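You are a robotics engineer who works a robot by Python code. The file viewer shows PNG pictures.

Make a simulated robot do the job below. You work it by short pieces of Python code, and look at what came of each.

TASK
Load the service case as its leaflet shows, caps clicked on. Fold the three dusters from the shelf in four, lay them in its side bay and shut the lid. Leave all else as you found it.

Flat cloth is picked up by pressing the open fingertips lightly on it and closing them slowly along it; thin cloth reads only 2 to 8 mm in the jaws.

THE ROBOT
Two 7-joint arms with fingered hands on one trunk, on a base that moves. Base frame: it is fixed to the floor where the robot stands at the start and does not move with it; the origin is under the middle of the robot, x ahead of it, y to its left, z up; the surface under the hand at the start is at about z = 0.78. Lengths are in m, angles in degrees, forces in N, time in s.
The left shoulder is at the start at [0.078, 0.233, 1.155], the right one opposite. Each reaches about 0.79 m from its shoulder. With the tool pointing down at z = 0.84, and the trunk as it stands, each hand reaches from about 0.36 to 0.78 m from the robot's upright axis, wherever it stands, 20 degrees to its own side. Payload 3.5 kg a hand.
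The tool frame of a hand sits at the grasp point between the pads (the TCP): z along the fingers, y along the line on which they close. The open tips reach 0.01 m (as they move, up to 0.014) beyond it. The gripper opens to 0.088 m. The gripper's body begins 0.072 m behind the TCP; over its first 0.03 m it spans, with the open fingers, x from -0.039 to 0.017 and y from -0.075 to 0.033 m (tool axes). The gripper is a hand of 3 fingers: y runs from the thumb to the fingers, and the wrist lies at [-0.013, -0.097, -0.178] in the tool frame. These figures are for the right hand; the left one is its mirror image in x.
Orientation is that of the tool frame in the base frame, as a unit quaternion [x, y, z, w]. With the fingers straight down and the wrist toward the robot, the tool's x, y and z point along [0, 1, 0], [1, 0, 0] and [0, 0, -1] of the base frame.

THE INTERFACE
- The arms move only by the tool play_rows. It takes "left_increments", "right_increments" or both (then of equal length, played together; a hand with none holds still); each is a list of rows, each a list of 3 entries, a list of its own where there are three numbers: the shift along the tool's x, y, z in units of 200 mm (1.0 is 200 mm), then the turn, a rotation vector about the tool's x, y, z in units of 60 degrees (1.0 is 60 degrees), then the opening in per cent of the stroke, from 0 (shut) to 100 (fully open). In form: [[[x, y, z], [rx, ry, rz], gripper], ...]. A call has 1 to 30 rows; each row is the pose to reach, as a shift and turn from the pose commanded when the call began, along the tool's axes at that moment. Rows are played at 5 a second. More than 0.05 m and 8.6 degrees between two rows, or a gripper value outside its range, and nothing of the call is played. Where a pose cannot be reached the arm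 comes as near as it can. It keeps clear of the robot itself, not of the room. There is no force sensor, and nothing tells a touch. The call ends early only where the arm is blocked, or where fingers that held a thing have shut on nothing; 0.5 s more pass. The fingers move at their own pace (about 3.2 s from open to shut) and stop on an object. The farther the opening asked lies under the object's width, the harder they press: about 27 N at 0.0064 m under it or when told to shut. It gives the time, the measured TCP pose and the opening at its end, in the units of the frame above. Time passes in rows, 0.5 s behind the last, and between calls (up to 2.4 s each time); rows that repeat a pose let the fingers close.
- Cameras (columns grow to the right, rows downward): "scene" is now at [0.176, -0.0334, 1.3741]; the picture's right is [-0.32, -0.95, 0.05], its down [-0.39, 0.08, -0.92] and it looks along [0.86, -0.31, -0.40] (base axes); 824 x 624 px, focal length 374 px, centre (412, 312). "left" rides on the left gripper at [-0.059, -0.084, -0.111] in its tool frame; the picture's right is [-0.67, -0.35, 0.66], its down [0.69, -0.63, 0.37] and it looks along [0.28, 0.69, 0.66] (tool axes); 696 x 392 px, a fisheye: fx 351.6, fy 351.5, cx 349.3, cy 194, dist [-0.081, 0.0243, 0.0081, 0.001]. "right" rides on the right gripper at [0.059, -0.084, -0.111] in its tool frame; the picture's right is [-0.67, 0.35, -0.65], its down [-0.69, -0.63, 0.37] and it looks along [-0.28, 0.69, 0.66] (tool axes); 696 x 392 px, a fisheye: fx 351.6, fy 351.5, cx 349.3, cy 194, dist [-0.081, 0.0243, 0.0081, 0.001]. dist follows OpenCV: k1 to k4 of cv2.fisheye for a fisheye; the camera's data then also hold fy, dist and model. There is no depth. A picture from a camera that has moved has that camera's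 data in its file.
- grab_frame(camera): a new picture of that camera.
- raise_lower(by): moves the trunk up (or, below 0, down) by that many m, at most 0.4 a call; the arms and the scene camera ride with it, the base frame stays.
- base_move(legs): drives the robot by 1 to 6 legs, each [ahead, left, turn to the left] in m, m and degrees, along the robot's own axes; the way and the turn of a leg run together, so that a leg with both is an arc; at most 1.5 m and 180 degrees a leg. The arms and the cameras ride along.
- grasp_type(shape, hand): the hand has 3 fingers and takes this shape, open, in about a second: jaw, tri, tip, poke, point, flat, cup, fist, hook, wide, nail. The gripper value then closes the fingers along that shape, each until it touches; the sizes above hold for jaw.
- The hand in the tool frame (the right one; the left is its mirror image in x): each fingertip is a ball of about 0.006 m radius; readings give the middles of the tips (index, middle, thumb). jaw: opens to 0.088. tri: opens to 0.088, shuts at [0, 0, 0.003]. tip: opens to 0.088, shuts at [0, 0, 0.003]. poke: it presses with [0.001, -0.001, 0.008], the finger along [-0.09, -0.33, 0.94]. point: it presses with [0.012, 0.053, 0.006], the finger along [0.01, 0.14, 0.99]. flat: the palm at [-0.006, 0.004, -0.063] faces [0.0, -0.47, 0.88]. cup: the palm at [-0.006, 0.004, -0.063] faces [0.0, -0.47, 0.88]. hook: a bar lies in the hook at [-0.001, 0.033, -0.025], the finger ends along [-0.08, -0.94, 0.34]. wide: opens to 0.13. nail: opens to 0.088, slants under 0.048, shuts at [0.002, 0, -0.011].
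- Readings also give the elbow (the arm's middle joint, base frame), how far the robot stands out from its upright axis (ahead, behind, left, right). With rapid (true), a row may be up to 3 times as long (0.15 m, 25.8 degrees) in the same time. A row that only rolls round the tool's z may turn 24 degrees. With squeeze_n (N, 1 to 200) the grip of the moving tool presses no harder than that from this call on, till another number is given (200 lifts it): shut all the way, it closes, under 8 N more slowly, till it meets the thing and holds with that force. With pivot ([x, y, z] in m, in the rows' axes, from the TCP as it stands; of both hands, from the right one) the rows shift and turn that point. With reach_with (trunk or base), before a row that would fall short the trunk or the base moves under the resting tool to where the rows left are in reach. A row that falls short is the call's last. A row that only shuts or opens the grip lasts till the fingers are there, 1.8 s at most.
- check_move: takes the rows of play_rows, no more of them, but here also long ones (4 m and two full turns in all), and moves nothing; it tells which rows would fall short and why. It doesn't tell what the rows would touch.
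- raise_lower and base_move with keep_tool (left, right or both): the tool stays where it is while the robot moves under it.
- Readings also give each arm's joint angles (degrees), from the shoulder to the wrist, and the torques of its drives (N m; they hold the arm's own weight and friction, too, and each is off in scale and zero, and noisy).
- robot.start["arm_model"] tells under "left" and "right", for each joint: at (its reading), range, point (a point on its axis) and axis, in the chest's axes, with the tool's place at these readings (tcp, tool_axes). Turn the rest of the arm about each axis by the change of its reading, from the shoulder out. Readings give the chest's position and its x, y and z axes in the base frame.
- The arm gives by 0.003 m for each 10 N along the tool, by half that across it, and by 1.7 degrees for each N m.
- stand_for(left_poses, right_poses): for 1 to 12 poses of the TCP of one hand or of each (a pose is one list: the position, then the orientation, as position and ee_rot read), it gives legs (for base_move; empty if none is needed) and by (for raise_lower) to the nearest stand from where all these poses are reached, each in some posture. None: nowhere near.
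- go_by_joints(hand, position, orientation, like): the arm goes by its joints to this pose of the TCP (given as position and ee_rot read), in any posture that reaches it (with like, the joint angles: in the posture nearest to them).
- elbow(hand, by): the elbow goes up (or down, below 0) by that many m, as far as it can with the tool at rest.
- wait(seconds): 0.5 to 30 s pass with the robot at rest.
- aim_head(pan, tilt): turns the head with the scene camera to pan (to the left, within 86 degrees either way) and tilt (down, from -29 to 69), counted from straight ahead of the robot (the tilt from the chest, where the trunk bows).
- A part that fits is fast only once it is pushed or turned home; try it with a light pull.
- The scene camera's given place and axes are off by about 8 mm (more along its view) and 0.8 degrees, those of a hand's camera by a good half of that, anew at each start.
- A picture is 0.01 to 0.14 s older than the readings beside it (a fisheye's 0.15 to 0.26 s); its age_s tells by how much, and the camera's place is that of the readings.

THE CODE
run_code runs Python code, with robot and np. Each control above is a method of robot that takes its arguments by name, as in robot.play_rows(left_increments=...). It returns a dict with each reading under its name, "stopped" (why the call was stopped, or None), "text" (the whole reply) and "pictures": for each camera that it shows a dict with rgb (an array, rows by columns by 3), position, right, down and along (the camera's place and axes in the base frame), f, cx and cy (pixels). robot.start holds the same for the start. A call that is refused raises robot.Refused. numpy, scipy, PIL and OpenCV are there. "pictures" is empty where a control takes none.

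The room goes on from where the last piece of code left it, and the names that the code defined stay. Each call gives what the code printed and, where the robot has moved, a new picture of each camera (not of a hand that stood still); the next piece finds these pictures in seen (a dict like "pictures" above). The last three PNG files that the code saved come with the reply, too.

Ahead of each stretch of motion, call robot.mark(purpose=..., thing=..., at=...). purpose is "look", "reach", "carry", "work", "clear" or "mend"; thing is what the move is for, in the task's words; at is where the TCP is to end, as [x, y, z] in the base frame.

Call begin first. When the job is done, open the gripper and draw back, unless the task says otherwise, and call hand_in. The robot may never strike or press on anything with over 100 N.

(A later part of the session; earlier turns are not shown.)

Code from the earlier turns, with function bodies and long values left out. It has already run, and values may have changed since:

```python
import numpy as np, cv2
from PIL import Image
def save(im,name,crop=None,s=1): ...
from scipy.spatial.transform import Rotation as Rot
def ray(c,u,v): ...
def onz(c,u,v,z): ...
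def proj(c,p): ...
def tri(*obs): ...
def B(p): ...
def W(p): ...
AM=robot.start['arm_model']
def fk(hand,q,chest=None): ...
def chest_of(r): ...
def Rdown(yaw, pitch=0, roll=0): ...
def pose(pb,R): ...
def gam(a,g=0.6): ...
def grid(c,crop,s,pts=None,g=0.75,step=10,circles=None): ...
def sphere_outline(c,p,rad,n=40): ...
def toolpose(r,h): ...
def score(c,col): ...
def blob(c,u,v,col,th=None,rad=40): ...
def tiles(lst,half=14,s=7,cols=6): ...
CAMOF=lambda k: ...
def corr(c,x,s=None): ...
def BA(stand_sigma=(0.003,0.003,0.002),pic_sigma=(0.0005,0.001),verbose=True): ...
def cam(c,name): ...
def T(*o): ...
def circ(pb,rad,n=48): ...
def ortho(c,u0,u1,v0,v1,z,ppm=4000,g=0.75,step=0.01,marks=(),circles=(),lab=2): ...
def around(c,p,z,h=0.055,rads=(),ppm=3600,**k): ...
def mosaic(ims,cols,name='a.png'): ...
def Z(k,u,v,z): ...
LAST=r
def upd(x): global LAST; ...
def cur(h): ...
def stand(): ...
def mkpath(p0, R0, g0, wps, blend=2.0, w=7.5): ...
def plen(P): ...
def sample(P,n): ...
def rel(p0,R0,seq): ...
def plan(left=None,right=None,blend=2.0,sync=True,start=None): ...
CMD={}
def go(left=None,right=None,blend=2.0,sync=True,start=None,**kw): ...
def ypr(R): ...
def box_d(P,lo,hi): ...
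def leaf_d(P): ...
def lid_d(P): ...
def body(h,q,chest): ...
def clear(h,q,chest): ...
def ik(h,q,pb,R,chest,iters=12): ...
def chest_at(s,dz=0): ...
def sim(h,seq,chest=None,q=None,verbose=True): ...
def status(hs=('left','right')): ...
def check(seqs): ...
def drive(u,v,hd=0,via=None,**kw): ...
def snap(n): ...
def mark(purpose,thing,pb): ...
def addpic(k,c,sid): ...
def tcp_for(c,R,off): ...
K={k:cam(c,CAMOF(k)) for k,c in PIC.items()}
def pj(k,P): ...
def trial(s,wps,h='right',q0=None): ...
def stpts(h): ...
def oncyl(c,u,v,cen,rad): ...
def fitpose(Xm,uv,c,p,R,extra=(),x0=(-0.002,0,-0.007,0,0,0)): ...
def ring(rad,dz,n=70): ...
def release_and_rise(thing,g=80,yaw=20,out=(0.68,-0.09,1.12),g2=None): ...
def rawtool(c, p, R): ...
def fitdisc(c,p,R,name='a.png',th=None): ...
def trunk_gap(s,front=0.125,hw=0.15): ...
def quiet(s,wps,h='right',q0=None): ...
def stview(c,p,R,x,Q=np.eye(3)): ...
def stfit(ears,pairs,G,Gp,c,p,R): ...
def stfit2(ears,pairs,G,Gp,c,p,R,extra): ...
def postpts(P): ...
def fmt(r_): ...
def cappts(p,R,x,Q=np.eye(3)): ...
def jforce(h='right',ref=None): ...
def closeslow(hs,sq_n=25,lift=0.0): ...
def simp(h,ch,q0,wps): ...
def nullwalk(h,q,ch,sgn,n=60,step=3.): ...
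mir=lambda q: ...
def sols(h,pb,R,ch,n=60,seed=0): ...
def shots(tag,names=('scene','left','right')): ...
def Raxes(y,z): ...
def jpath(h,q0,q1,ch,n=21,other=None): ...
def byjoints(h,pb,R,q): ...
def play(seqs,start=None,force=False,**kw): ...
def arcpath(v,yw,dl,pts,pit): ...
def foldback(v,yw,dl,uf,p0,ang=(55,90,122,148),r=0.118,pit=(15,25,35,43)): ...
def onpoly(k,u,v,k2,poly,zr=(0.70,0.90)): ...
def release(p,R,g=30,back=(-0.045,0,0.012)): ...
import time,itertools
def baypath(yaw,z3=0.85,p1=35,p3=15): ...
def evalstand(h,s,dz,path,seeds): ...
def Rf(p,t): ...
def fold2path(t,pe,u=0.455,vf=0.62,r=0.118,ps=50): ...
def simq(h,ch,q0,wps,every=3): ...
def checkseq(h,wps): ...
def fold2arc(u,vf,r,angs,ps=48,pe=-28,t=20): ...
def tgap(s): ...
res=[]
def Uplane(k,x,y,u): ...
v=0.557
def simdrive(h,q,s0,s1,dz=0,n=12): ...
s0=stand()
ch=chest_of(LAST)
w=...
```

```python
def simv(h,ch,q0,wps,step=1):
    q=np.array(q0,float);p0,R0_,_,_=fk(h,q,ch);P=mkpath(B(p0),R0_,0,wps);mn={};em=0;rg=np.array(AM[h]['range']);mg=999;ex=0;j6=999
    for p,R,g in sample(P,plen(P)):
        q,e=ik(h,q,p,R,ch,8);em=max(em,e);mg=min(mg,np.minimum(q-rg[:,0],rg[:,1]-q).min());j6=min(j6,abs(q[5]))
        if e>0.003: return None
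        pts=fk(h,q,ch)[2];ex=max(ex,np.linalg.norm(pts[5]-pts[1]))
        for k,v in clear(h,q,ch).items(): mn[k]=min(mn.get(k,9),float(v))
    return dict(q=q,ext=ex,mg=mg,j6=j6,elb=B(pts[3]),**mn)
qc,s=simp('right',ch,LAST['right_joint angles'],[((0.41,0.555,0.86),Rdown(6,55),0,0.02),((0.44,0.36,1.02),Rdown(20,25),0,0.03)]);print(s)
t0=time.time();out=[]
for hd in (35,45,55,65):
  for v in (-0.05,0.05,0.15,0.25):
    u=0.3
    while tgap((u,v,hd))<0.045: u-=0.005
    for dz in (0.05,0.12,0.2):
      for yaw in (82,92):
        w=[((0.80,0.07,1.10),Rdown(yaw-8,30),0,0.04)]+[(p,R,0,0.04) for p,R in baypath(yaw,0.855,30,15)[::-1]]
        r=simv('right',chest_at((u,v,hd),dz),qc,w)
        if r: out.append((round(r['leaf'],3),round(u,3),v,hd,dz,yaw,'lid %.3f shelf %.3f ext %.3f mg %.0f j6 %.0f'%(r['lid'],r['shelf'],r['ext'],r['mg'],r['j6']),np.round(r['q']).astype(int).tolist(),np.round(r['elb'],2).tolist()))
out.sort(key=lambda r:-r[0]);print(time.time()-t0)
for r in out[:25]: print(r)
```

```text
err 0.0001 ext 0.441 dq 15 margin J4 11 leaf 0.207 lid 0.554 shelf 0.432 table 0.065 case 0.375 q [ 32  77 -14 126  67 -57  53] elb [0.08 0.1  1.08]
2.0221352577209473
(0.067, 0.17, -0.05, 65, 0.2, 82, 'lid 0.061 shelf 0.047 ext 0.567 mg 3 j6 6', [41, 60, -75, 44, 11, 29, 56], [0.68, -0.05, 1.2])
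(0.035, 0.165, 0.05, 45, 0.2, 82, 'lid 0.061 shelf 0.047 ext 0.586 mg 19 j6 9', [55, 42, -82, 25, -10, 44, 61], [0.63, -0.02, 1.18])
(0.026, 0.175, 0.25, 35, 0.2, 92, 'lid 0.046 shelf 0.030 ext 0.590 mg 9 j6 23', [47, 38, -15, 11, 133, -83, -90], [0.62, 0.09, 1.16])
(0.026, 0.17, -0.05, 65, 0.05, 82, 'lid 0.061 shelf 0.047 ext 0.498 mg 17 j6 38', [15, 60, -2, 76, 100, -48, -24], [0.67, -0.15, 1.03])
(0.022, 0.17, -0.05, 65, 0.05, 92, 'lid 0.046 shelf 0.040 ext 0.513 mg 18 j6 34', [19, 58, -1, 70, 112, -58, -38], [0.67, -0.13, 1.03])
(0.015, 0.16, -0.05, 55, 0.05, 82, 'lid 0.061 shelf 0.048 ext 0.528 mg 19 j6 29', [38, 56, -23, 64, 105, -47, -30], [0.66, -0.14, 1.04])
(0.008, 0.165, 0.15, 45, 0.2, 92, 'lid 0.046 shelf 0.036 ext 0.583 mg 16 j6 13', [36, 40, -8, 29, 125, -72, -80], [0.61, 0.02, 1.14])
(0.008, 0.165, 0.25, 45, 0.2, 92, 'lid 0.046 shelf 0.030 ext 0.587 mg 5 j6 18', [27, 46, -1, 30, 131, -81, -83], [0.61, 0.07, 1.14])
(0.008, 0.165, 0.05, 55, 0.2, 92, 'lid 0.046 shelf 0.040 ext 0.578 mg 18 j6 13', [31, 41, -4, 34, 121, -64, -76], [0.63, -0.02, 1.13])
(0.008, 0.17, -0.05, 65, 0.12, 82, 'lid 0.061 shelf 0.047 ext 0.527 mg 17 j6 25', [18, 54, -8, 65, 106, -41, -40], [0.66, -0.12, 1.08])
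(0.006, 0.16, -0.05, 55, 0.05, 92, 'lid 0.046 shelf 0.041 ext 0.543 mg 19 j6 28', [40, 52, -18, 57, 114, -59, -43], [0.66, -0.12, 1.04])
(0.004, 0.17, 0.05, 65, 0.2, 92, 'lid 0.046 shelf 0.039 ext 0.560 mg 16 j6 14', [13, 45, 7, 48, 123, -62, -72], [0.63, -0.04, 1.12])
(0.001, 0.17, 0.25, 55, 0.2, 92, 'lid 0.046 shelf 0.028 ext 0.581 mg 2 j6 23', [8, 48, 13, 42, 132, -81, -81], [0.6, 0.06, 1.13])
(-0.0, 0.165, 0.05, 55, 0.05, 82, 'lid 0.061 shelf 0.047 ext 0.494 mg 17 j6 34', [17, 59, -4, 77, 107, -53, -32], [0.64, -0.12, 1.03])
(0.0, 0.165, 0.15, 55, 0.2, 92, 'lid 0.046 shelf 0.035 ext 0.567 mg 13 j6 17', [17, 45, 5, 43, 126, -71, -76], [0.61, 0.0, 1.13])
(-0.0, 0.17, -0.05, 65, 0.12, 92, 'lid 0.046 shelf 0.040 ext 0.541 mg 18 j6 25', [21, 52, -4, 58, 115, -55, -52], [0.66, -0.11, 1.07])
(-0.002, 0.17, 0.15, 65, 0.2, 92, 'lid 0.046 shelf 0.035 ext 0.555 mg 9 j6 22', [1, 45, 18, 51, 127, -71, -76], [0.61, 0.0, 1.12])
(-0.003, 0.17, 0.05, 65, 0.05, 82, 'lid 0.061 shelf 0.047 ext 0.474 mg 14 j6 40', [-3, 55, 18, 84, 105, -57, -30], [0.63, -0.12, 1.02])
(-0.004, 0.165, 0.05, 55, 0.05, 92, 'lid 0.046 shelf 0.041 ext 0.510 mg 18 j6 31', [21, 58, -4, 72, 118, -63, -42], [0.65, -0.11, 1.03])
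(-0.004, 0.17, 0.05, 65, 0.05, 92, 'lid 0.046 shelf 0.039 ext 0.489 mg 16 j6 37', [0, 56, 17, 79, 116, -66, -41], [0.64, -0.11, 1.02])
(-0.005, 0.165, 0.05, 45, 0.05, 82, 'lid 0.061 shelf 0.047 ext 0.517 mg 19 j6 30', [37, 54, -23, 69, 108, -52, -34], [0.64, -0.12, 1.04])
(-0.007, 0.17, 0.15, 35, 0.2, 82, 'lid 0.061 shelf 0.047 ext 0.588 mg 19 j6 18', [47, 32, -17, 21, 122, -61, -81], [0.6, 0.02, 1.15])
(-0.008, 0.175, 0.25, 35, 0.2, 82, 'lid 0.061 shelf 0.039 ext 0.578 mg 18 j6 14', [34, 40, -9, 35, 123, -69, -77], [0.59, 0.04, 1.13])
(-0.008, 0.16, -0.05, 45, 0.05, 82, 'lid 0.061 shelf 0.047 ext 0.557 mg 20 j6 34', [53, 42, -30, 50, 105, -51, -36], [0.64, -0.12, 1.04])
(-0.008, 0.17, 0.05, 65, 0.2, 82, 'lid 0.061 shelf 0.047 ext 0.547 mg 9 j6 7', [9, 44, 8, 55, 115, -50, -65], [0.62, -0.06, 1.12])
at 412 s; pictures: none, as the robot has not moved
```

```python
def bay2(yaw=90,t=0,uc=0.84,dzl=0):
    Rt=lambda p:Rdown(yaw,p)@Rot.from_euler('y',t,degrees=True).as_matrix()
    d=np.array([np.cos(np.radians(yaw)),np.sin(np.radians(yaw))]);c=np.array([uc,0.186])
    return [(np.r_[c-0.10*d,1.02],Rt(45),0,0.04),(np.r_[c+0.05*d,0.99],Rt(50),0,0.04),(np.r_[c+0.06*d,0.905+dzl],Rt(42),0,0.04),(np.r_[c-0.003*d,0.86+dzl],Rt(30),0,0.04),(np.r_[c-0.05*d,0.875+dzl],Rt(30),0,0.04)]
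qc,s=simp('right',ch,LAST['right_joint angles'],[((0.41,0.555,0.86),Rdown(6,55),0,0.02),((0.44,0.33,1.0),Rdown(30,35),0,0.03)]);print(s)
t0=time.time();out=[]
for hd in (35,45,55,65):
  for v in (-0.2,-0.15,-0.1,-0.05,0.0):
    u=0.3
    while tgap((u,v,hd))<0.045: u-=0.005
    for dz in (0,0.08):
      for yaw in (84,90):
        r=simv('right',chest_at((u,v,hd),dz),qc,bay2(yaw))
        if r: out.append((round(r['leaf'],3),round(u,3),v,hd,dz,yaw,'lid %.3f shelf %.3f case %.3f ext %.3f mg %.0f j6 %.0f'%(r['lid'],r['shelf'],r['case'],r['ext'],r['mg'],r['j6']),np.round(r['q']).astype(int).tolist(),np.round(r['elb'],2).tolist()))
out.sort(key=lambda r:-r[0]);print(time.time()-t0)
for r in out[:25]: print(r)
```

```text
err 0.0001 ext 0.441 dq 13 margin J4 14 leaf 0.196 lid 0.545 shelf 0.442 table 0.065 case 0.361 q [ 34  97 -37 120  29  -7  66] elb [0.05 0.09 1.17]
1.3682241439819336
(0.033, 0.16, -0.1, 55, 0.08, 90, 'lid 0.038 shelf 0.066 case 0.016 ext 0.563 mg 26 j6 4', [41, 69, -57, 61, -11, 39, 61], [0.68, -0.22, 1.12])
(0.032, 0.165, 0.0, 55, 0.08, 90, 'lid 0.038 shelf 0.052 case 0.016 ext 0.529 mg 25 j6 3', [20, 77, -39, 70, -13, 45, 56], [0.67, -0.2, 1.13])
(0.031, 0.16, -0.05, 55, 0.08, 90, 'lid 0.038 shelf 0.059 case 0.016 ext 0.546 mg 25 j6 3', [31, 73, -48, 66, -13, 42, 59], [0.67, -0.21, 1.12])
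(0.028, 0.16, -0.15, 55, 0.08, 84, 'lid 0.054 shelf 0.081 case 0.016 ext 0.572 mg 26 j6 1', [47, 66, -62, 63, -2, 25, 64], [0.68, -0.24, 1.12])
(0.028, 0.165, 0.0, 55, 0.08, 84, 'lid 0.054 shelf 0.061 case 0.016 ext 0.516 mg 25 j6 1', [14, 78, -35, 77, -5, 34, 57], [0.66, -0.21, 1.13])
(0.027, 0.16, -0.1, 55, 0.08, 84, 'lid 0.054 shelf 0.072 case 0.016 ext 0.550 mg 26 j6 1', [37, 71, -53, 70, -4, 27, 63], [0.68, -0.23, 1.12])
(0.027, 0.17, -0.1, 65, 0.08, 90, 'lid 0.038 shelf 0.061 case 0.016 ext 0.533 mg 25 j6 0', [14, 77, -34, 72, -6, 36, 58], [0.69, -0.22, 1.13])
(0.026, 0.16, -0.05, 55, 0.08, 84, 'lid 0.054 shelf 0.066 case 0.016 ext 0.533 mg 25 j6 2', [26, 75, -44, 74, -6, 30, 61], [0.67, -0.22, 1.13])
(0.025, 0.165, 0.0, 45, 0.08, 84, 'lid 0.054 shelf 0.063 case 0.016 ext 0.539 mg 26 j6 3', [40, 71, -58, 71, -8, 34, 61], [0.66, -0.21, 1.13])
(0.025, 0.17, -0.05, 65, 0.08, 90, 'lid 0.038 shelf 0.052 case 0.016 ext 0.519 mg 25 j6 0', [2, 79, -25, 74, -5, 40, 53], [0.68, -0.21, 1.14])
(0.025, 0.17, 0.0, 65, 0.08, 90, 'lid 0.038 shelf 0.040 case 0.016 ext 0.510 mg 22 j6 1', [-10, 79, -16, 75, -6, 46, 50], [0.67, -0.19, 1.15])
(0.024, 0.165, 0.0, 45, 0.08, 90, 'lid 0.038 shelf 0.057 case 0.016 ext 0.552 mg 26 j6 2', [45, 69, -62, 62, -14, 46, 58], [0.66, -0.19, 1.13])
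(0.024, 0.165, -0.2, 65, 0.08, 90, 'lid 0.038 shelf 0.073 case 0.016 ext 0.576 mg 26 j6 0', [38, 69, -52, 58, -8, 34, 64], [0.7, -0.23, 1.12])
(0.024, 0.165, -0.15, 65, 0.08, 90, 'lid 0.038 shelf 0.066 case 0.016 ext 0.555 mg 25 j6 1', [27, 74, -43, 65, -8, 35, 62], [0.69, -0.23, 1.12])
(0.023, 0.16, -0.15, 45, 0, 84, 'lid 0.054 shelf 0.082 case 0.016 ext 0.575 mg 26 j6 2', [75, 62, -90, 64, 10, 25, 67], [0.68, -0.25, 1.11])
(0.023, 0.16, -0.05, 45, 0.08, 84, 'lid 0.054 shelf 0.075 case 0.016 ext 0.559 mg 26 j6 4', [50, 66, -67, 65, -4, 32, 61], [0.66, -0.22, 1.12])
(0.021, 0.165, -0.2, 65, 0.08, 84, 'lid 0.054 shelf 0.080 case 0.016 ext 0.565 mg 25 j6 2', [34, 71, -48, 67, -1, 21, 65], [0.7, -0.25, 1.12])
(0.021, 0.165, -0.15, 65, 0.08, 84, 'lid 0.054 shelf 0.074 case 0.016 ext 0.543 mg 25 j6 2', [22, 75, -39, 73, -1, 23, 62], [0.69, -0.25, 1.12])
(0.02, 0.17, -0.1, 65, 0.08, 84, 'lid 0.054 shelf 0.070 case 0.016 ext 0.521 mg 25 j6 2', [8, 77, -28, 79, 1, 25, 58], [0.69, -0.24, 1.13])
(0.02, 0.17, -0.05, 65, 0.08, 84, 'lid 0.054 shelf 0.063 case 0.016 ext 0.507 mg 24 j6 2', [-4, 78, -18, 81, 1, 29, 54], [0.68, -0.22, 1.14])
(0.02, 0.17, 0.0, 65, 0.08, 84, 'lid 0.054 shelf 0.052 case 0.016 ext 0.497 mg 20 j6 2', [-16, 78, -9, 82, -1, 35, 51], [0.66, -0.2, 1.15])
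(0.017, 0.16, -0.05, 45, 0.08, 90, 'lid 0.038 shelf 0.069 case 0.016 ext 0.572 mg 27 j6 3', [54, 63, -71, 56, -10, 45, 58], [0.66, -0.2, 1.12])
(0.017, 0.16, -0.15, 55, 0.08, 90, 'lid 0.038 shelf 0.075 case 0.016 ext 0.583 mg 26 j6 3', [50, 64, -65, 54, -8, 38, 62], [0.68, -0.22, 1.12])
(0.015, 0.165, -0.05, 35, 0, 90, 'lid 0.038 shelf 0.080 case 0.016 ext 0.572 mg 27 j6 3', [78, 58, -94, 58, 0, 44, 63], [0.66, -0.21, 1.11])
(0.013, 0.165, -0.05, 35, 0, 84, 'lid 0.054 shelf 0.081 case 0.016 ext 0.559 mg 27 j6 3', [78, 61, -93, 67, 8, 31, 64], [0.66, -0.23, 1.11])
at 412 s; pictures: none, as the robot has not moved
```

```python
Sb=(0.16,-0.08,55);via=(-0.03,-0.08,8);s0=stand()
wl=[((0.405,0.555,0.85),Rdown(6,60),0,0.015),((0.42,0.50,0.91),Rdown(12,45),0,0.025),((0.42,0.20,0.94),Rdown(30,40),0,0.035)]
qc,s=simp('right',ch,LAST['right_joint angles'],wl);print(s)
for h,q in (('right',qc),('left',LAST['left_joint angles'])):
    print(h,simdrive(h,q,s0,via,0.08),'\n  ',simdrive(h,q,via,Sb,0.08))
c2=chest_at(Sb,0.08);q=qc
for w in bay2(88):
    q,s=simp('right',c2,q,[w]);print(s)
checkseq('right',wl)
```

```text
err 0.0001 ext 0.443 dq 16 margin J4 14 leaf 0.193 lid 0.549 shelf 0.483 table 0.065 case 0.359 q [-3 86 -6 99 -4 24 69] elb [-0.01  0.08  1.1 ]
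right ({'leaf': 0.207, 'lid': 0.513, 'shelf': 0.451, 'table': 0.247, 'case': 0.347, 'cloth-leaf': 0.102, 'trunk': 0.286}, array([ 0.525, -0.425,  1.02 ])) 
   ({'leaf': 0.047, 'lid': 0.135, 'shelf': 0.091, 'table': 0.246, 'case': 0.147, 'cloth-leaf': 0.118, 'trunk': 0.049}, array([0.791, 0.09 , 1.02 ]))
left ({'leaf': 0.226, 'lid': 0.558, 'shelf': 0.44, 'table': 0.278, 'case': 0.381, 'cloth-leaf': 0.108, 'trunk': 0.286}, array([0.451, 0.192, 1.033])) 
   ({'leaf': 0.226, 'lid': 0.558, 'shelf': 0.44, 'table': 0.278, 'case': 0.381, 'cloth-leaf': 0.108, 'trunk': 0.049}, array([0.289, 0.457, 1.033]))
err 0.0000 ext 0.478 dq 6 margin J4 47 leaf 0.055 lid 0.079 shelf 0.088 table 0.234 case 0.134 q [  7  81 -13  83 -11  41  64] elb [ 0.65 -0.31  1.16]
err 0.0001 ext 0.529 dq 8 margin J4 62 leaf 0.052 lid 0.062 shelf 0.080 table 0.188 case 0.088 q [ 38  61 -31  64 -20  38  66] elb [ 0.67 -0.18  1.09]
err 0.0001 ext 0.558 dq 5 margin J4 47 leaf 0.021 lid 0.044 shelf 0.085 table 0.126 case 0.026 q [ 43  53 -38  49 -25  42  63] elb [ 0.66 -0.14  1.07]
err 0.0001 ext 0.555 dq 3 margin J4 49 leaf 0.026 lid 0.042 shelf 0.135 table 0.109 case 0.009 q [ 39  61 -45  57 -28  37  71] elb [ 0.67 -0.18  1.09]
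err 0.0002 ext 0.541 dq 3 margin J4 56 leaf 0.058 lid 0.043 shelf 0.150 table 0.112 case 0.012 q [ 31  69 -41  66 -24  37  70] elb [ 0.67 -0.23  1.11]
every row is in reach
at 412 s; pictures: scene
```

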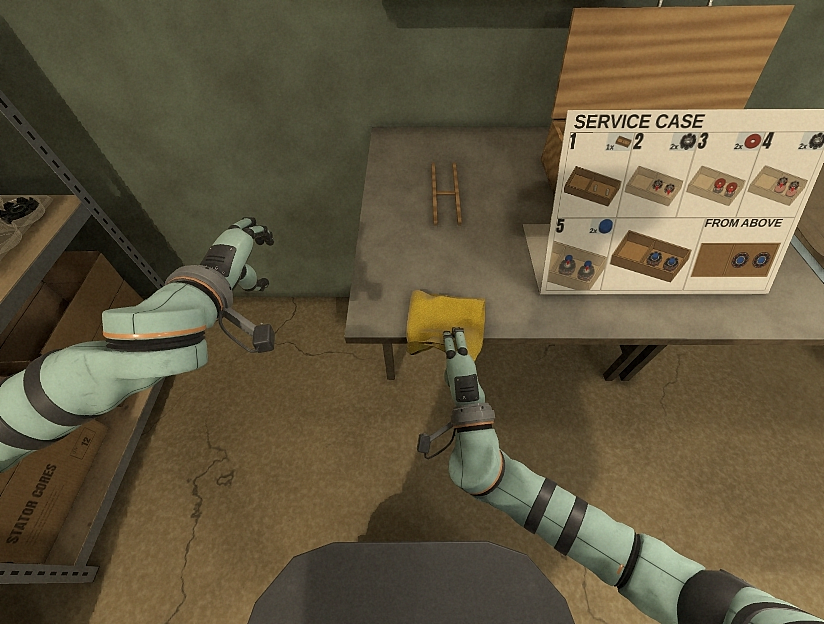

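```python
mark('carry','yellow duster',(0.84,0.183,0.86))
x=go(right=[((0.415,0.556,0.85),Rdown(6,60),0,0.015),((0.44,0.53,0.93),Rdown(10,45),0,0.02)],blend=2);status(['right'])
```

```text
t 414.3 stand [-0.0784  0.6228 -0.4   ] travel [-0.213, 0.241] out [0.56, 0.26, 0.54, 0.42]
right [0.4395 0.5301 0.9302] ypr [ 9.6 45.1  0.1] gap 0.0044 elbow [0.0949 0.2697 0.874 ] q [25.6, 27.5, -34.9, 126.4, -4.5, -69.6, 69.6]
   tips [[0.0046, 0.0081, 0.0032], [-0.0106, 0.0069, 0.0019], [-0.0012, -0.006, 0.0022]] {'leaf': 0.223, 'lid': 0.592, 'shelf': 0.489, 'table': 0.169, 'case': 0.414}
at 414 s; pictures: scene, right
```

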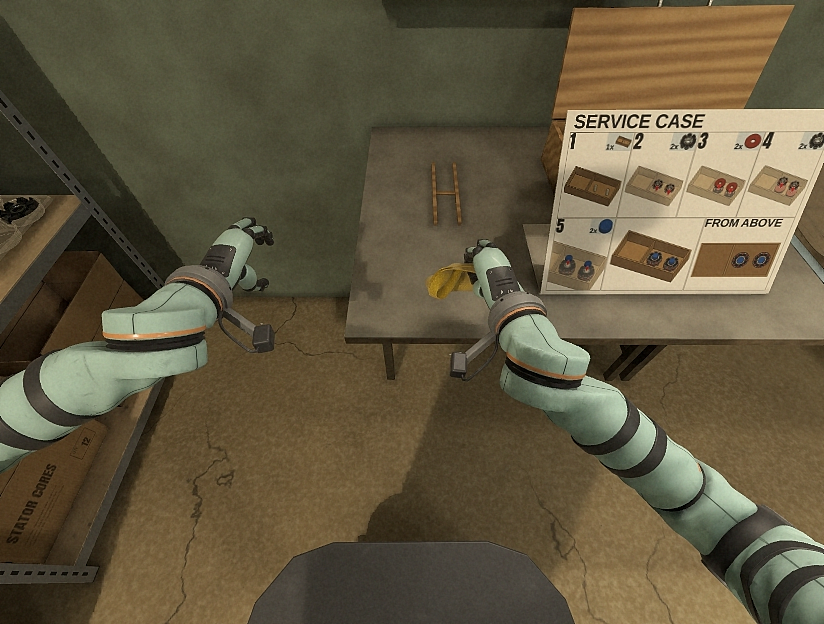

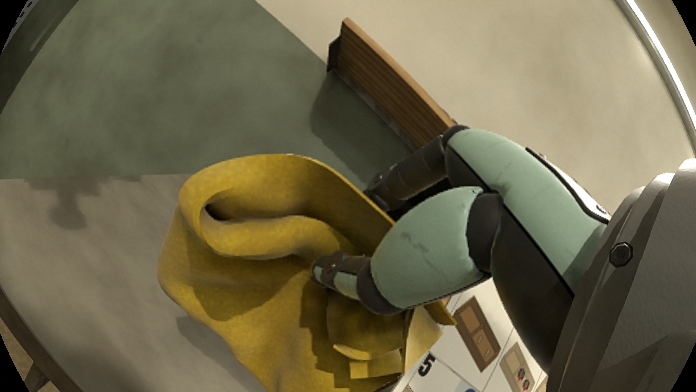

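```python
shots('y20')
Image.fromarray(grid(K['Ry20'],(140,130,480,392),3,g=0.65)).save('a.png')
save(K['Ly20'],'b.png',crop=(500,60,696,392),s=3)
Image.fromarray(grid(K['Cy20'],(410,230,520,320),8)).save('c.png')
```

```text
at 415 s; pictures: a.png, b.png, c.png
```

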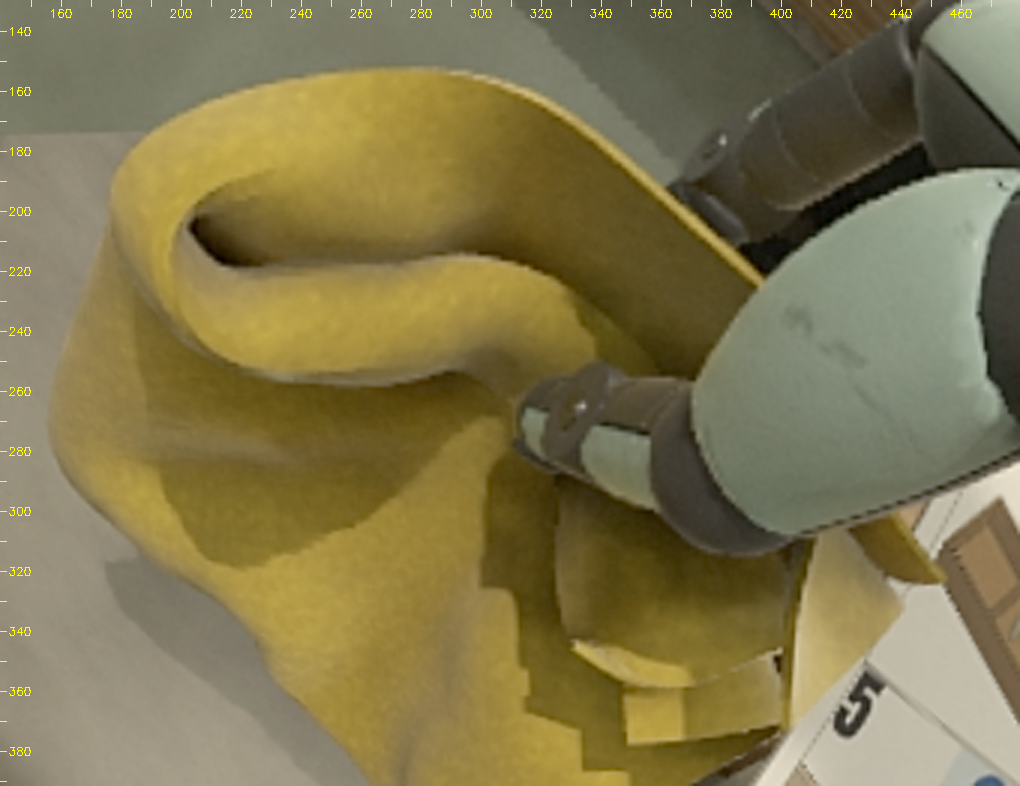

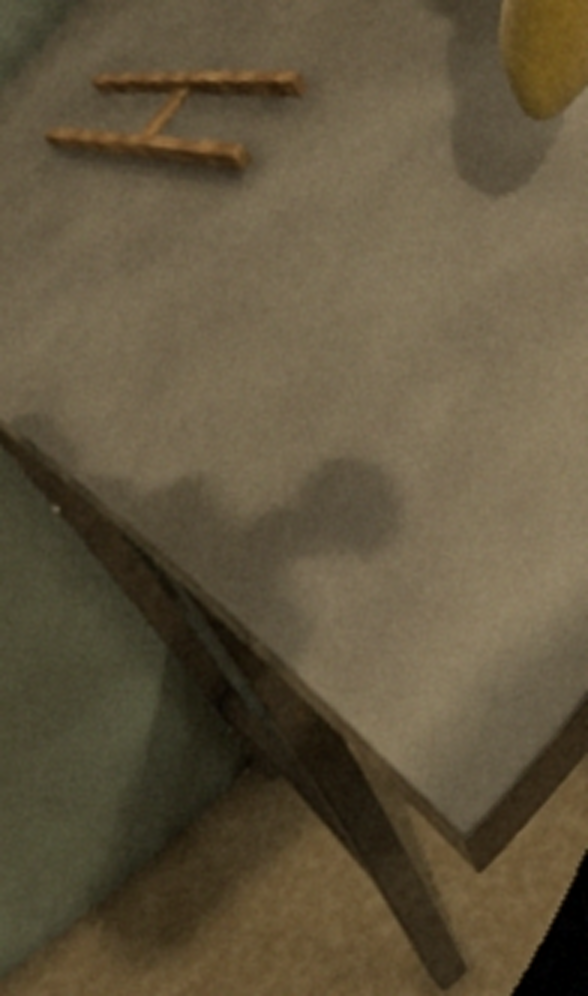

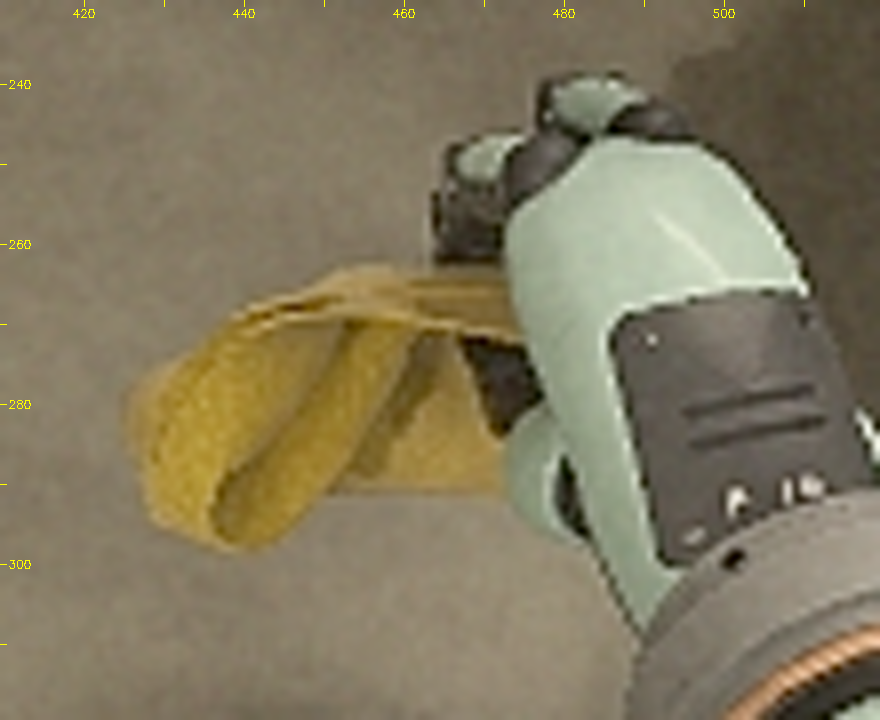

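```python
x=go(right=[((0.425,0.40,0.94),Rdown(18,40),0,0.035),((0.42,0.20,0.94),Rdown(30,40),0,0.035)],blend=3);status(['right'])
assert not x.get('short')
x=upd(robot.raise_lower(by=0.08))
s0=stand()
for h in ('right','left'):
    q=LAST[h+'_joint angles'];print(h,simdrive(h,q,s0,via),'\n  ',simdrive(h,q,via,Sb))
status()
```

```text
t 418.2 stand [-0.0784  0.6228 -0.4   ] travel [-0.213, 0.241] out [0.56, 0.26, 0.54, 0.6]
right [0.4207 0.2001 0.9393] ypr [30.1 40.   0.2] gap 0.0042 elbow [-0.0044  0.0809  1.122 ] q [-2.7, 90.3, -10.4, 99.7, 10.6, 25.1, 56.9]
   tips [[0.0046, 0.0081, 0.0032], [-0.0105, 0.0055, 0.0022], [0.0015, -0.0054, 0.0015]] {'leaf': 0.196, 'lid': 0.552, 'shelf': 0.485, 'table': 0.185, 'case': 0.362}
right ({'leaf': 0.209, 'lid': 0.514, 'shelf': 0.452, 'table': 0.248, 'case': 0.349, 'cloth-leaf': 0.104, 'trunk': 0.286}, array([ 0.523, -0.426,  1.021])) 
   ({'leaf': 0.046, 'lid': 0.136, 'shelf': 0.091, 'table': 0.247, 'case': 0.147, 'cloth-leaf': 0.118, 'trunk': 0.049}, array([0.79 , 0.089, 1.021]))
left ({'leaf': 0.225, 'lid': 0.557, 'shelf': 0.439, 'table': 0.277, 'case': 0.38, 'cloth-leaf': 0.107, 'trunk': 0.286}, array([0.452, 0.19 , 1.032])) 
   ({'leaf': 0.225, 'lid': 0.557, 'shelf': 0.439, 'table': 0.277, 'case': 0.38, 'cloth-leaf': 0.107, 'trunk': 0.049}, array([0.291, 0.457, 1.032]))
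t 419.9 stand [-0.0784  0.6228 -0.4   ] travel [-0.293, 0.161] out [0.56, 0.26, 0.44, 0.6]
left [0.4404 0.8201 1.0293] ypr [-5.  34.9 -0.1] gap 0.0451 elbow [0.0649 0.997  0.967 ] q [19.2, 29.4, -14.1, 126.6, 23.9, -76.2, 53.4]
   tips [[-0.0044, 0.0281, 0.0031], [0.0089, 0.0289, 0.0032], [0.0002, -0.0298, 0.0022]] {'leaf': 0.485, 'lid': 0.786, 'shelf': 0.465, 'table': 0.29, 'case': 0.658}
right [0.4212 0.1998 1.0184] ypr [30.3 39.9 -0.1] gap 0.0042 elbow [-0.0035  0.083   1.201 ] q [10.8, 89.2, -28.0, 95.1, 10.0, 25.4, 57.6]
   tips [[0.0046, 0.0081, 0.0032], [-0.0105, 0.0055, 0.0022], [0.0015, -0.0054, 0.0015]] {'leaf': 0.235, 'lid': 0.571, 'shelf': 0.464, 'table': 0.263, 'case': 0.391}
at 420 s; pictures: scene, right, left
```

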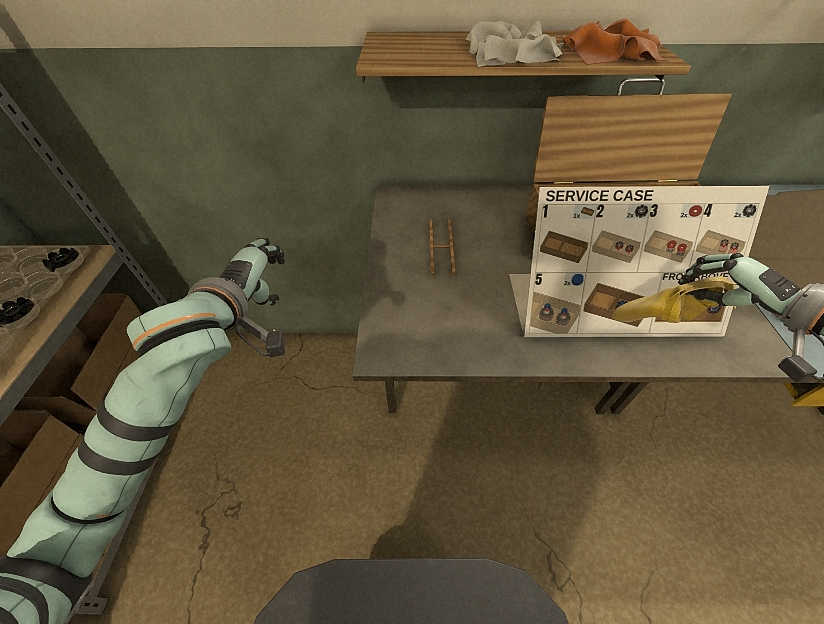

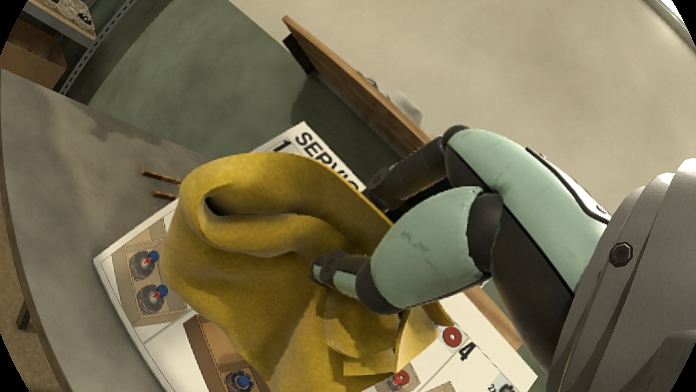

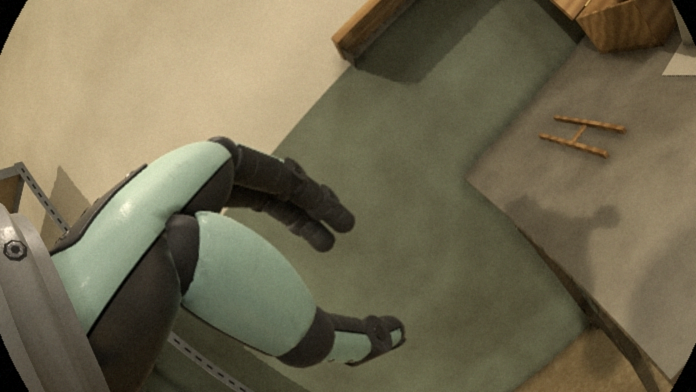

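```python
x=drive(*Sb,via=[via]);print(x.get('stopped'))
x=upd(robot.aim_head(pan=-35,tilt=35));status()
```

```text
None
t 428.2 stand [ 0.1562 -0.0765 54.7   ] travel [-0.293, 0.161] out [0.56, 0.26, 0.44, 0.6]
left [0.2957 0.4617 1.0302] ypr [49.9 35.  -0.1] gap 0.0451 elbow [-0.0636  0.2573  0.968 ] q [19.3, 29.5, -14.1, 126.8, 24.2, -76.7, 53.6]
   tips [[-0.0044, 0.0281, 0.0031], [0.0089, 0.0289, 0.0032], [0.0002, -0.0298, 0.0022]] {'leaf': 0.337, 'lid': 0.684, 'shelf': 0.575, 'table': 0.307, 'case': 0.497}
right [0.7924 0.0902 1.0198] ypr [85.1 40.   0. ] gap 0.0042 elbow [ 0.6441 -0.325   1.202 ] q [10.5, 89.3, -27.7, 95.2, 10.2, 25.6, 57.6]
   tips [[0.0046, 0.0081, 0.0032], [-0.0105, 0.0055, 0.0022], [0.0022, -0.0066, 0.0024]] {'leaf': 0.046, 'lid': 0.137, 'shelf': 0.091, 'table': 0.248, 'case': 0.148}
at 428 s; pictures: scene, right, left
```

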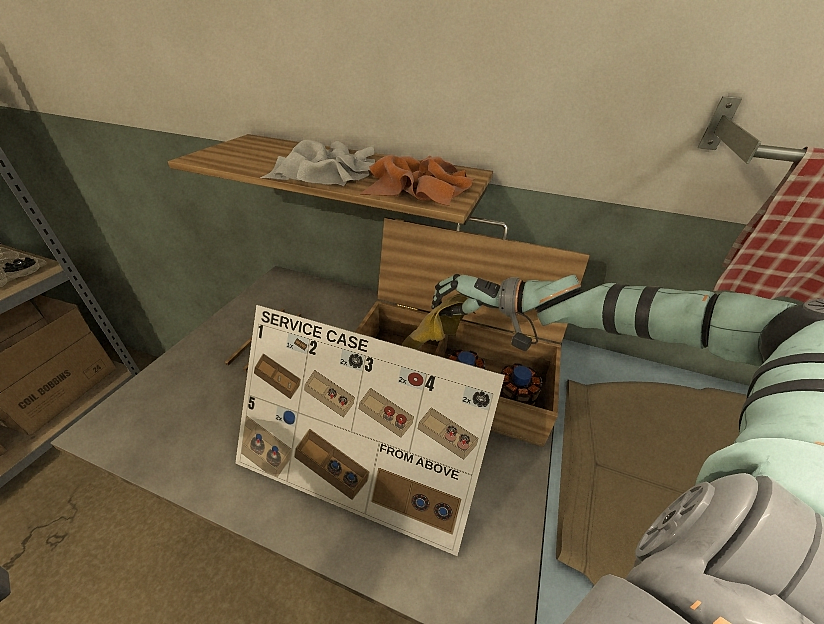

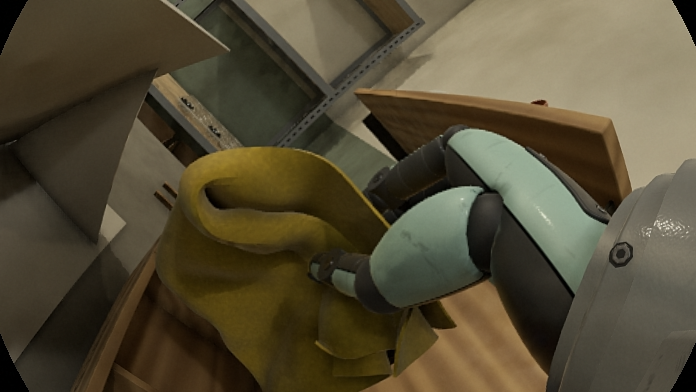

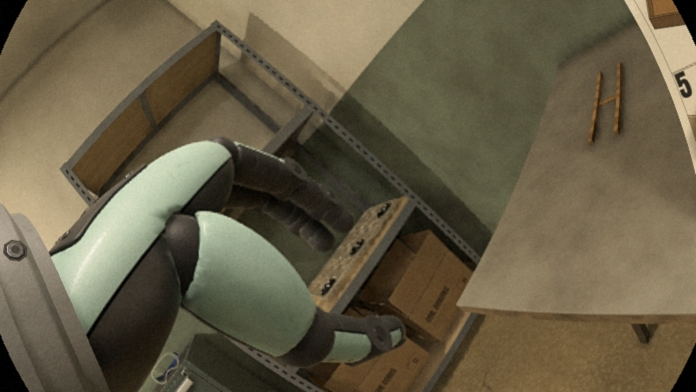

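```python
shots('y21',('scene','right'))
def overlay(k,segs,crop,s,g=0.7):
    c=K[k];x0,y0,x1,y1=crop;im=grid(c,crop,s,g=g).copy()
    for a,b in segs:
        P=proj(c,W(np.linspace(a,b,25)))
        for x,y in P:
            if x0<x<x1 and y0<y<y1: cv2.circle(im,(int((x-x0+.5)*s),int((y-y0+.5)*s)),1,(0,255,0),-1)
    return im
rim=[(0.752,0.275,0.88),(0.927,0.275,0.88),(0.927,-0.147,0.88),(0.752,-0.147,0.88)]
BAY=[(rim[i],rim[(i+1)%4]) for i in range(4)]+[((0.752,0.097,0.865),(0.927,0.097,0.865)),((0.752,0.275,0.88),(0.752,0.275,0.79)),((0.927,0.275,0.88),(0.927,0.275,0.79)),((0.752,0.275,0.79),(0.927,0.275,0.79))]
LEAF=[((0.6497,-0.044,1.046),(0.6557,0.377,1.046)),((0.6497,-0.044,1.046),(0.4987,-0.042,0.785))]
Image.fromarray(overlay('Cy21',BAY+LEAF,(340,250,590,450),4.5)).save('a.png')
Image.fromarray(overlay('Ry21',BAY+LEAF,(0,0,480,392),2.3)).save('b.png')
```

```text
at 428 s; pictures: a.png, b.png
```

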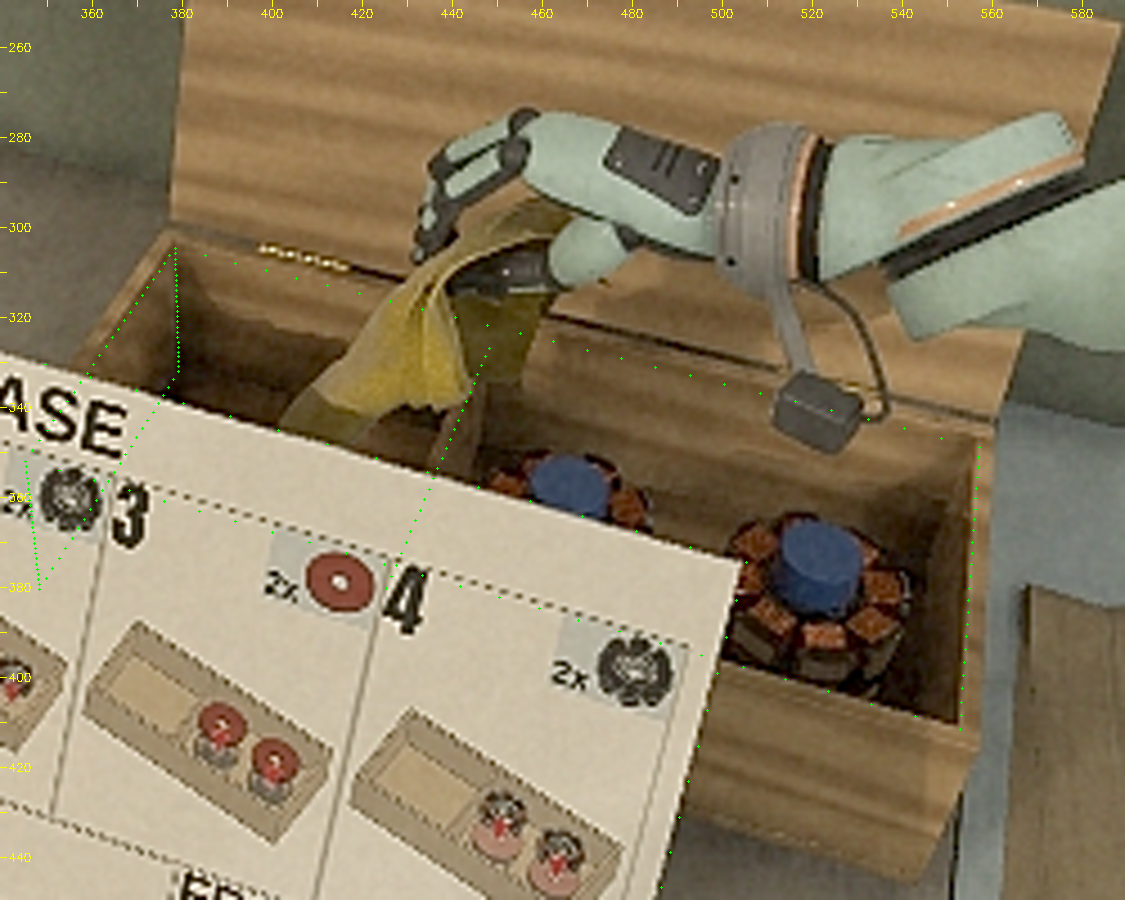

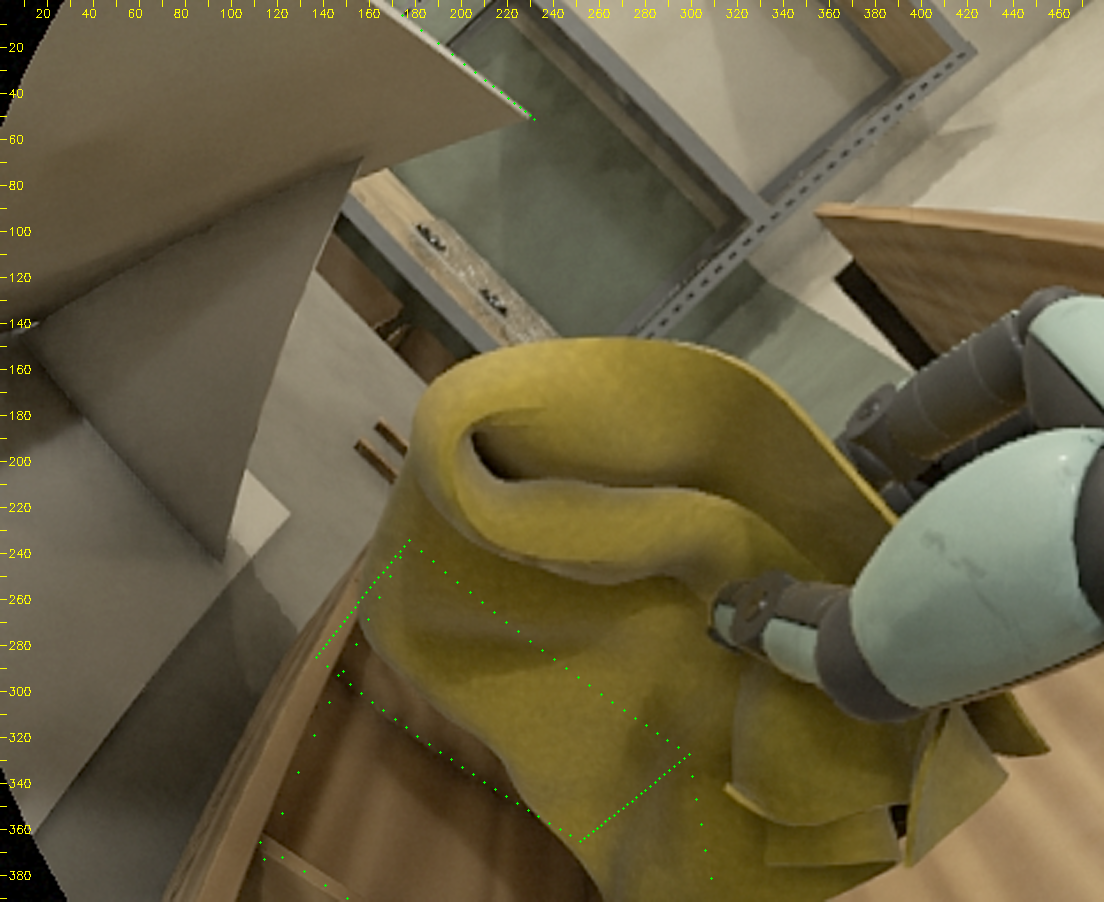

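```python
print(T(('Cy21',402,344),('Ry21',157,272)),T(('Cy21',438,338),('Ry21',182,200)),cur('right')[0])
def R90(p,yaw=88): return Rdown(yaw,p)
wb=[((0.835,0.14,1.005),R90(43),0,0.025),((0.842,0.215,0.975),R90(45),0,0.02),((0.842,0.228,0.905),R90(42),0,0.015)]
ch=chest_of(LAST);q,s=simp('right',ch,LAST['right_joint angles'],wb);print(s)
wb2=[((0.842,0.215,0.875),R90(38),0,0.01),((0.842,0.185,0.858),R90(32),0,0.01),((0.842,0.145,0.875),R90(30),40,0.01)]
print(simp('right',ch,q,wb2)[1]);checkseq('right',wb+wb2)
```

```text
(array([0.7512, 0.1454, 0.9313]), array([0.0131, 0.0131])) (array([0.7278, 0.0746, 1.0042]), array([0.0034, 0.0034])) [0.7924 0.0902 1.0198]
err 0.0002 ext 0.572 dq 7 margin J4 37 leaf 0.017 lid 0.044 shelf 0.078 table 0.126 case 0.026 q [ 46  52 -52  39 -13  48  54] elb [ 0.65 -0.13  1.09]
err 0.0002 ext 0.576 dq 3 margin J4 34 leaf 0.014 lid 0.037 shelf 0.138 table 0.104 case 0.004 q [ 40  64 -58  54 -15  41  63] elb [ 0.66 -0.2   1.12]
every row is in reach
at 428 s; pictures: scene
```

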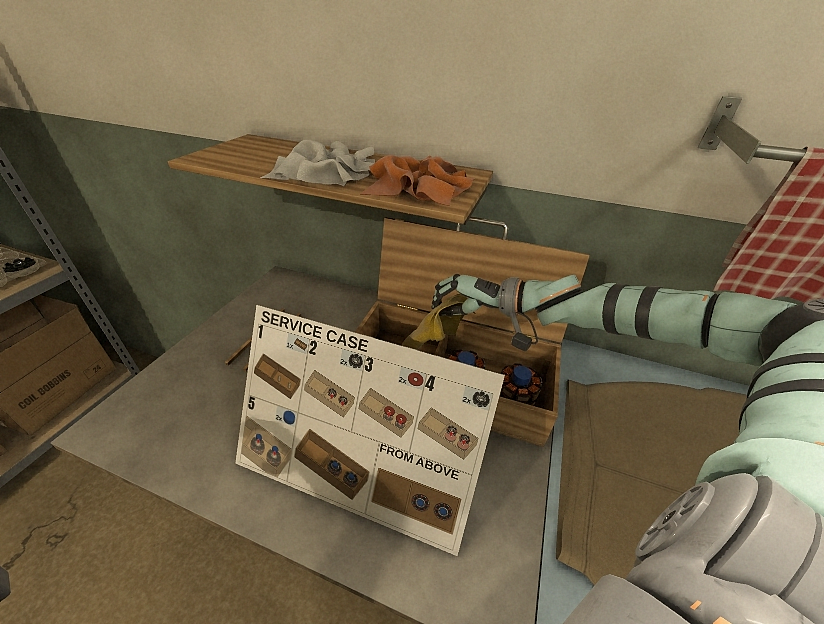

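```python
wb=[((0.835,0.135,1.005),R90(41),0,0.025),((0.842,0.195,0.97),R90(42),0,0.02),((0.842,0.203,0.90),R90(40),0,0.015)]
q,s=simp('right',ch,LAST['right_joint angles'],wb);print(s)
x=go(right=wb,blend=2.5);status(['right'])
```

```text
err 0.0001 ext 0.564 dq 8 margin J4 44 leaf 0.037 lid 0.043 shelf 0.077 table 0.126 case 0.026 q [ 43  56 -52  46 -13  46  56] elb [ 0.65 -0.16  1.09]
t 431.3 stand [ 0.1562 -0.0765 54.7   ] travel [-0.293, 0.161] out [0.65, 0.26, 0.44, 0.56]
right [0.8408 0.2034 0.8996] ypr [88.2 40.1 -0.3] gap 0.004 elbow [ 0.6547 -0.1653  1.096 ] q [42.0, 56.8, -51.3, 48.0, -12.4, 44.3, 56.1]
   tips [[0.0046, 0.0081, 0.0032], [-0.0105, 0.0055, 0.0022], [0.0022, -0.0066, 0.0024]] {'leaf': 0.041, 'lid': 0.046, 'shelf': 0.14, 'table': 0.128, 'case': 0.028}
at 431 s; pictures: scene, right
```

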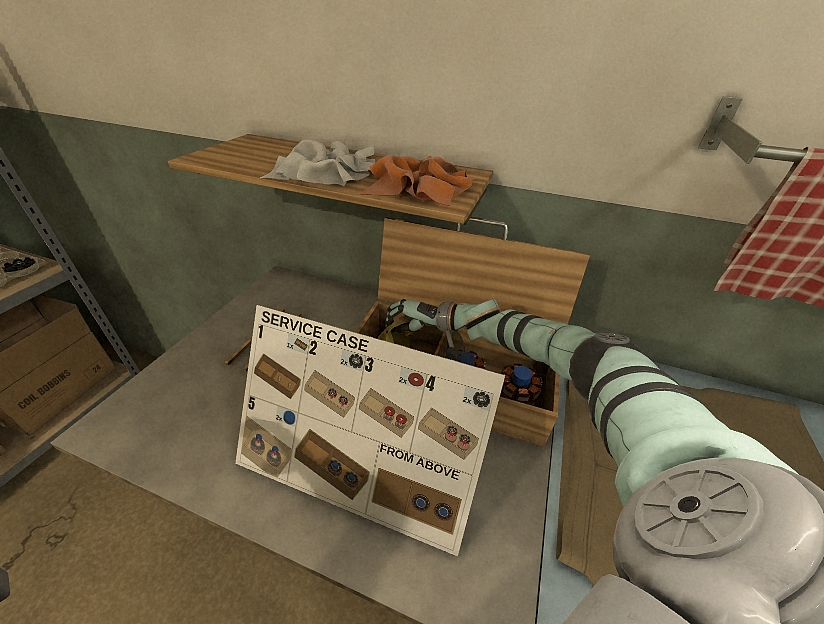

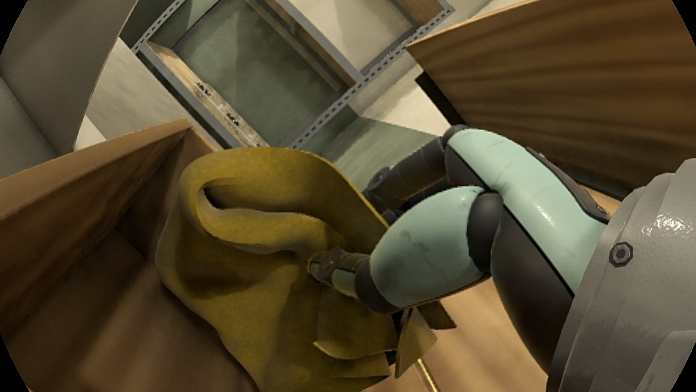

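```python
wb2=[((0.842,0.204,0.878),R90(36),0,0.009),((0.842,0.183,0.856),R90(26),0,0.009),((0.842,0.178,0.857),None,44,0.01,6),((0.842,0.145,0.876),R90(24),50,0.01),((0.835,0.115,0.93),R90(20),50,0.018),((0.83,0.11,0.98),R90(15),50,0.02)]
print(simp('right',ch,LAST['right_joint angles'],wb2)[1])
sq=plan(right=wb2,blend=1.5)
x=play({'right':sq['right'][:14]})
mark('clear','yellow duster',(0.83,0.11,0.98))
if not x.get('short'): x=play({'right':sq['right'][14:]},start={'right':CMD['right']})
status(['right'])
```

```text
err 0.0001 ext 0.569 dq 6 margin J4 40 leaf 0.029 lid 0.041 shelf 0.054 table 0.111 case 0.011 q [ 63  87 -82  79 -31  33 100] elb [ 0.68 -0.24  1.24]
t 438.7 stand [ 0.1562 -0.0765 54.7   ] travel [-0.293, 0.161] out [0.59, 0.26, 0.44, 0.59]
right [0.8315 0.1093 0.98  ] ypr [88.1 14.9  0.2] gap 0.0427 elbow [ 0.6754 -0.2388  1.244 ] q [62.4, 87.5, -81.6, 79.5, -30.8, 33.3, 99.8]
   tips [[0.0052, 0.027, 0.0031], [-0.0096, 0.0276, 0.0026], [0.0003, -0.0293, 0.0042]] {'leaf': 0.094, 'lid': 0.101, 'shelf': 0.054, 'table': 0.248, 'case': 0.148}
at 439 s; pictures: scene, right
```

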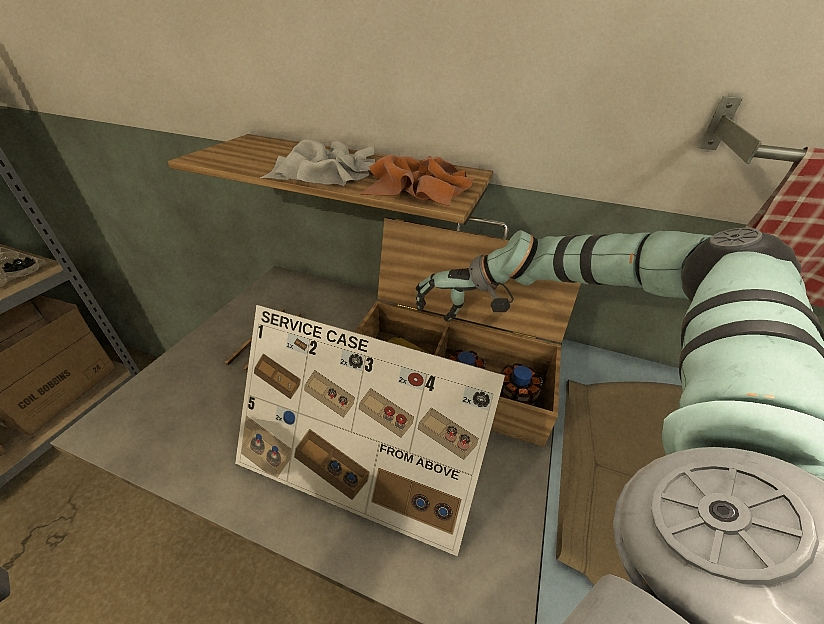

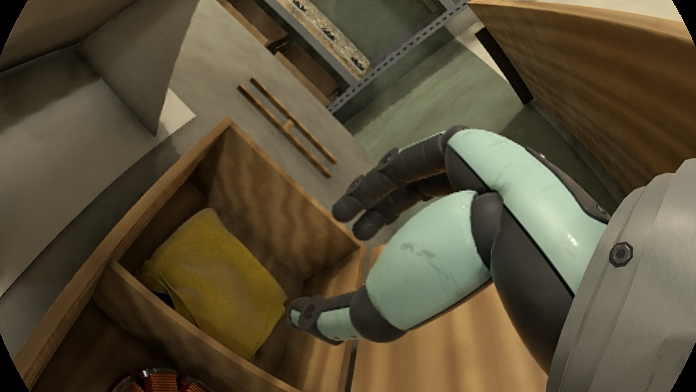

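```python
shots('y22',('scene','right'))
Image.fromarray(grid(K['Ry22'],(100,180,320,392),4.5,g=0.55)).save('a.png')
Image.fromarray(ortho(K['Ry22'],0.73,0.95,0.07,0.30,0.80,ppm=3500,g=0.55)).save('b.png')
Image.fromarray(grid(K['Cy22'],(245,125,500,225),5.5)).save('c.png')
```

```text
at 439 s; pictures: a.png, b.png, c.png
```

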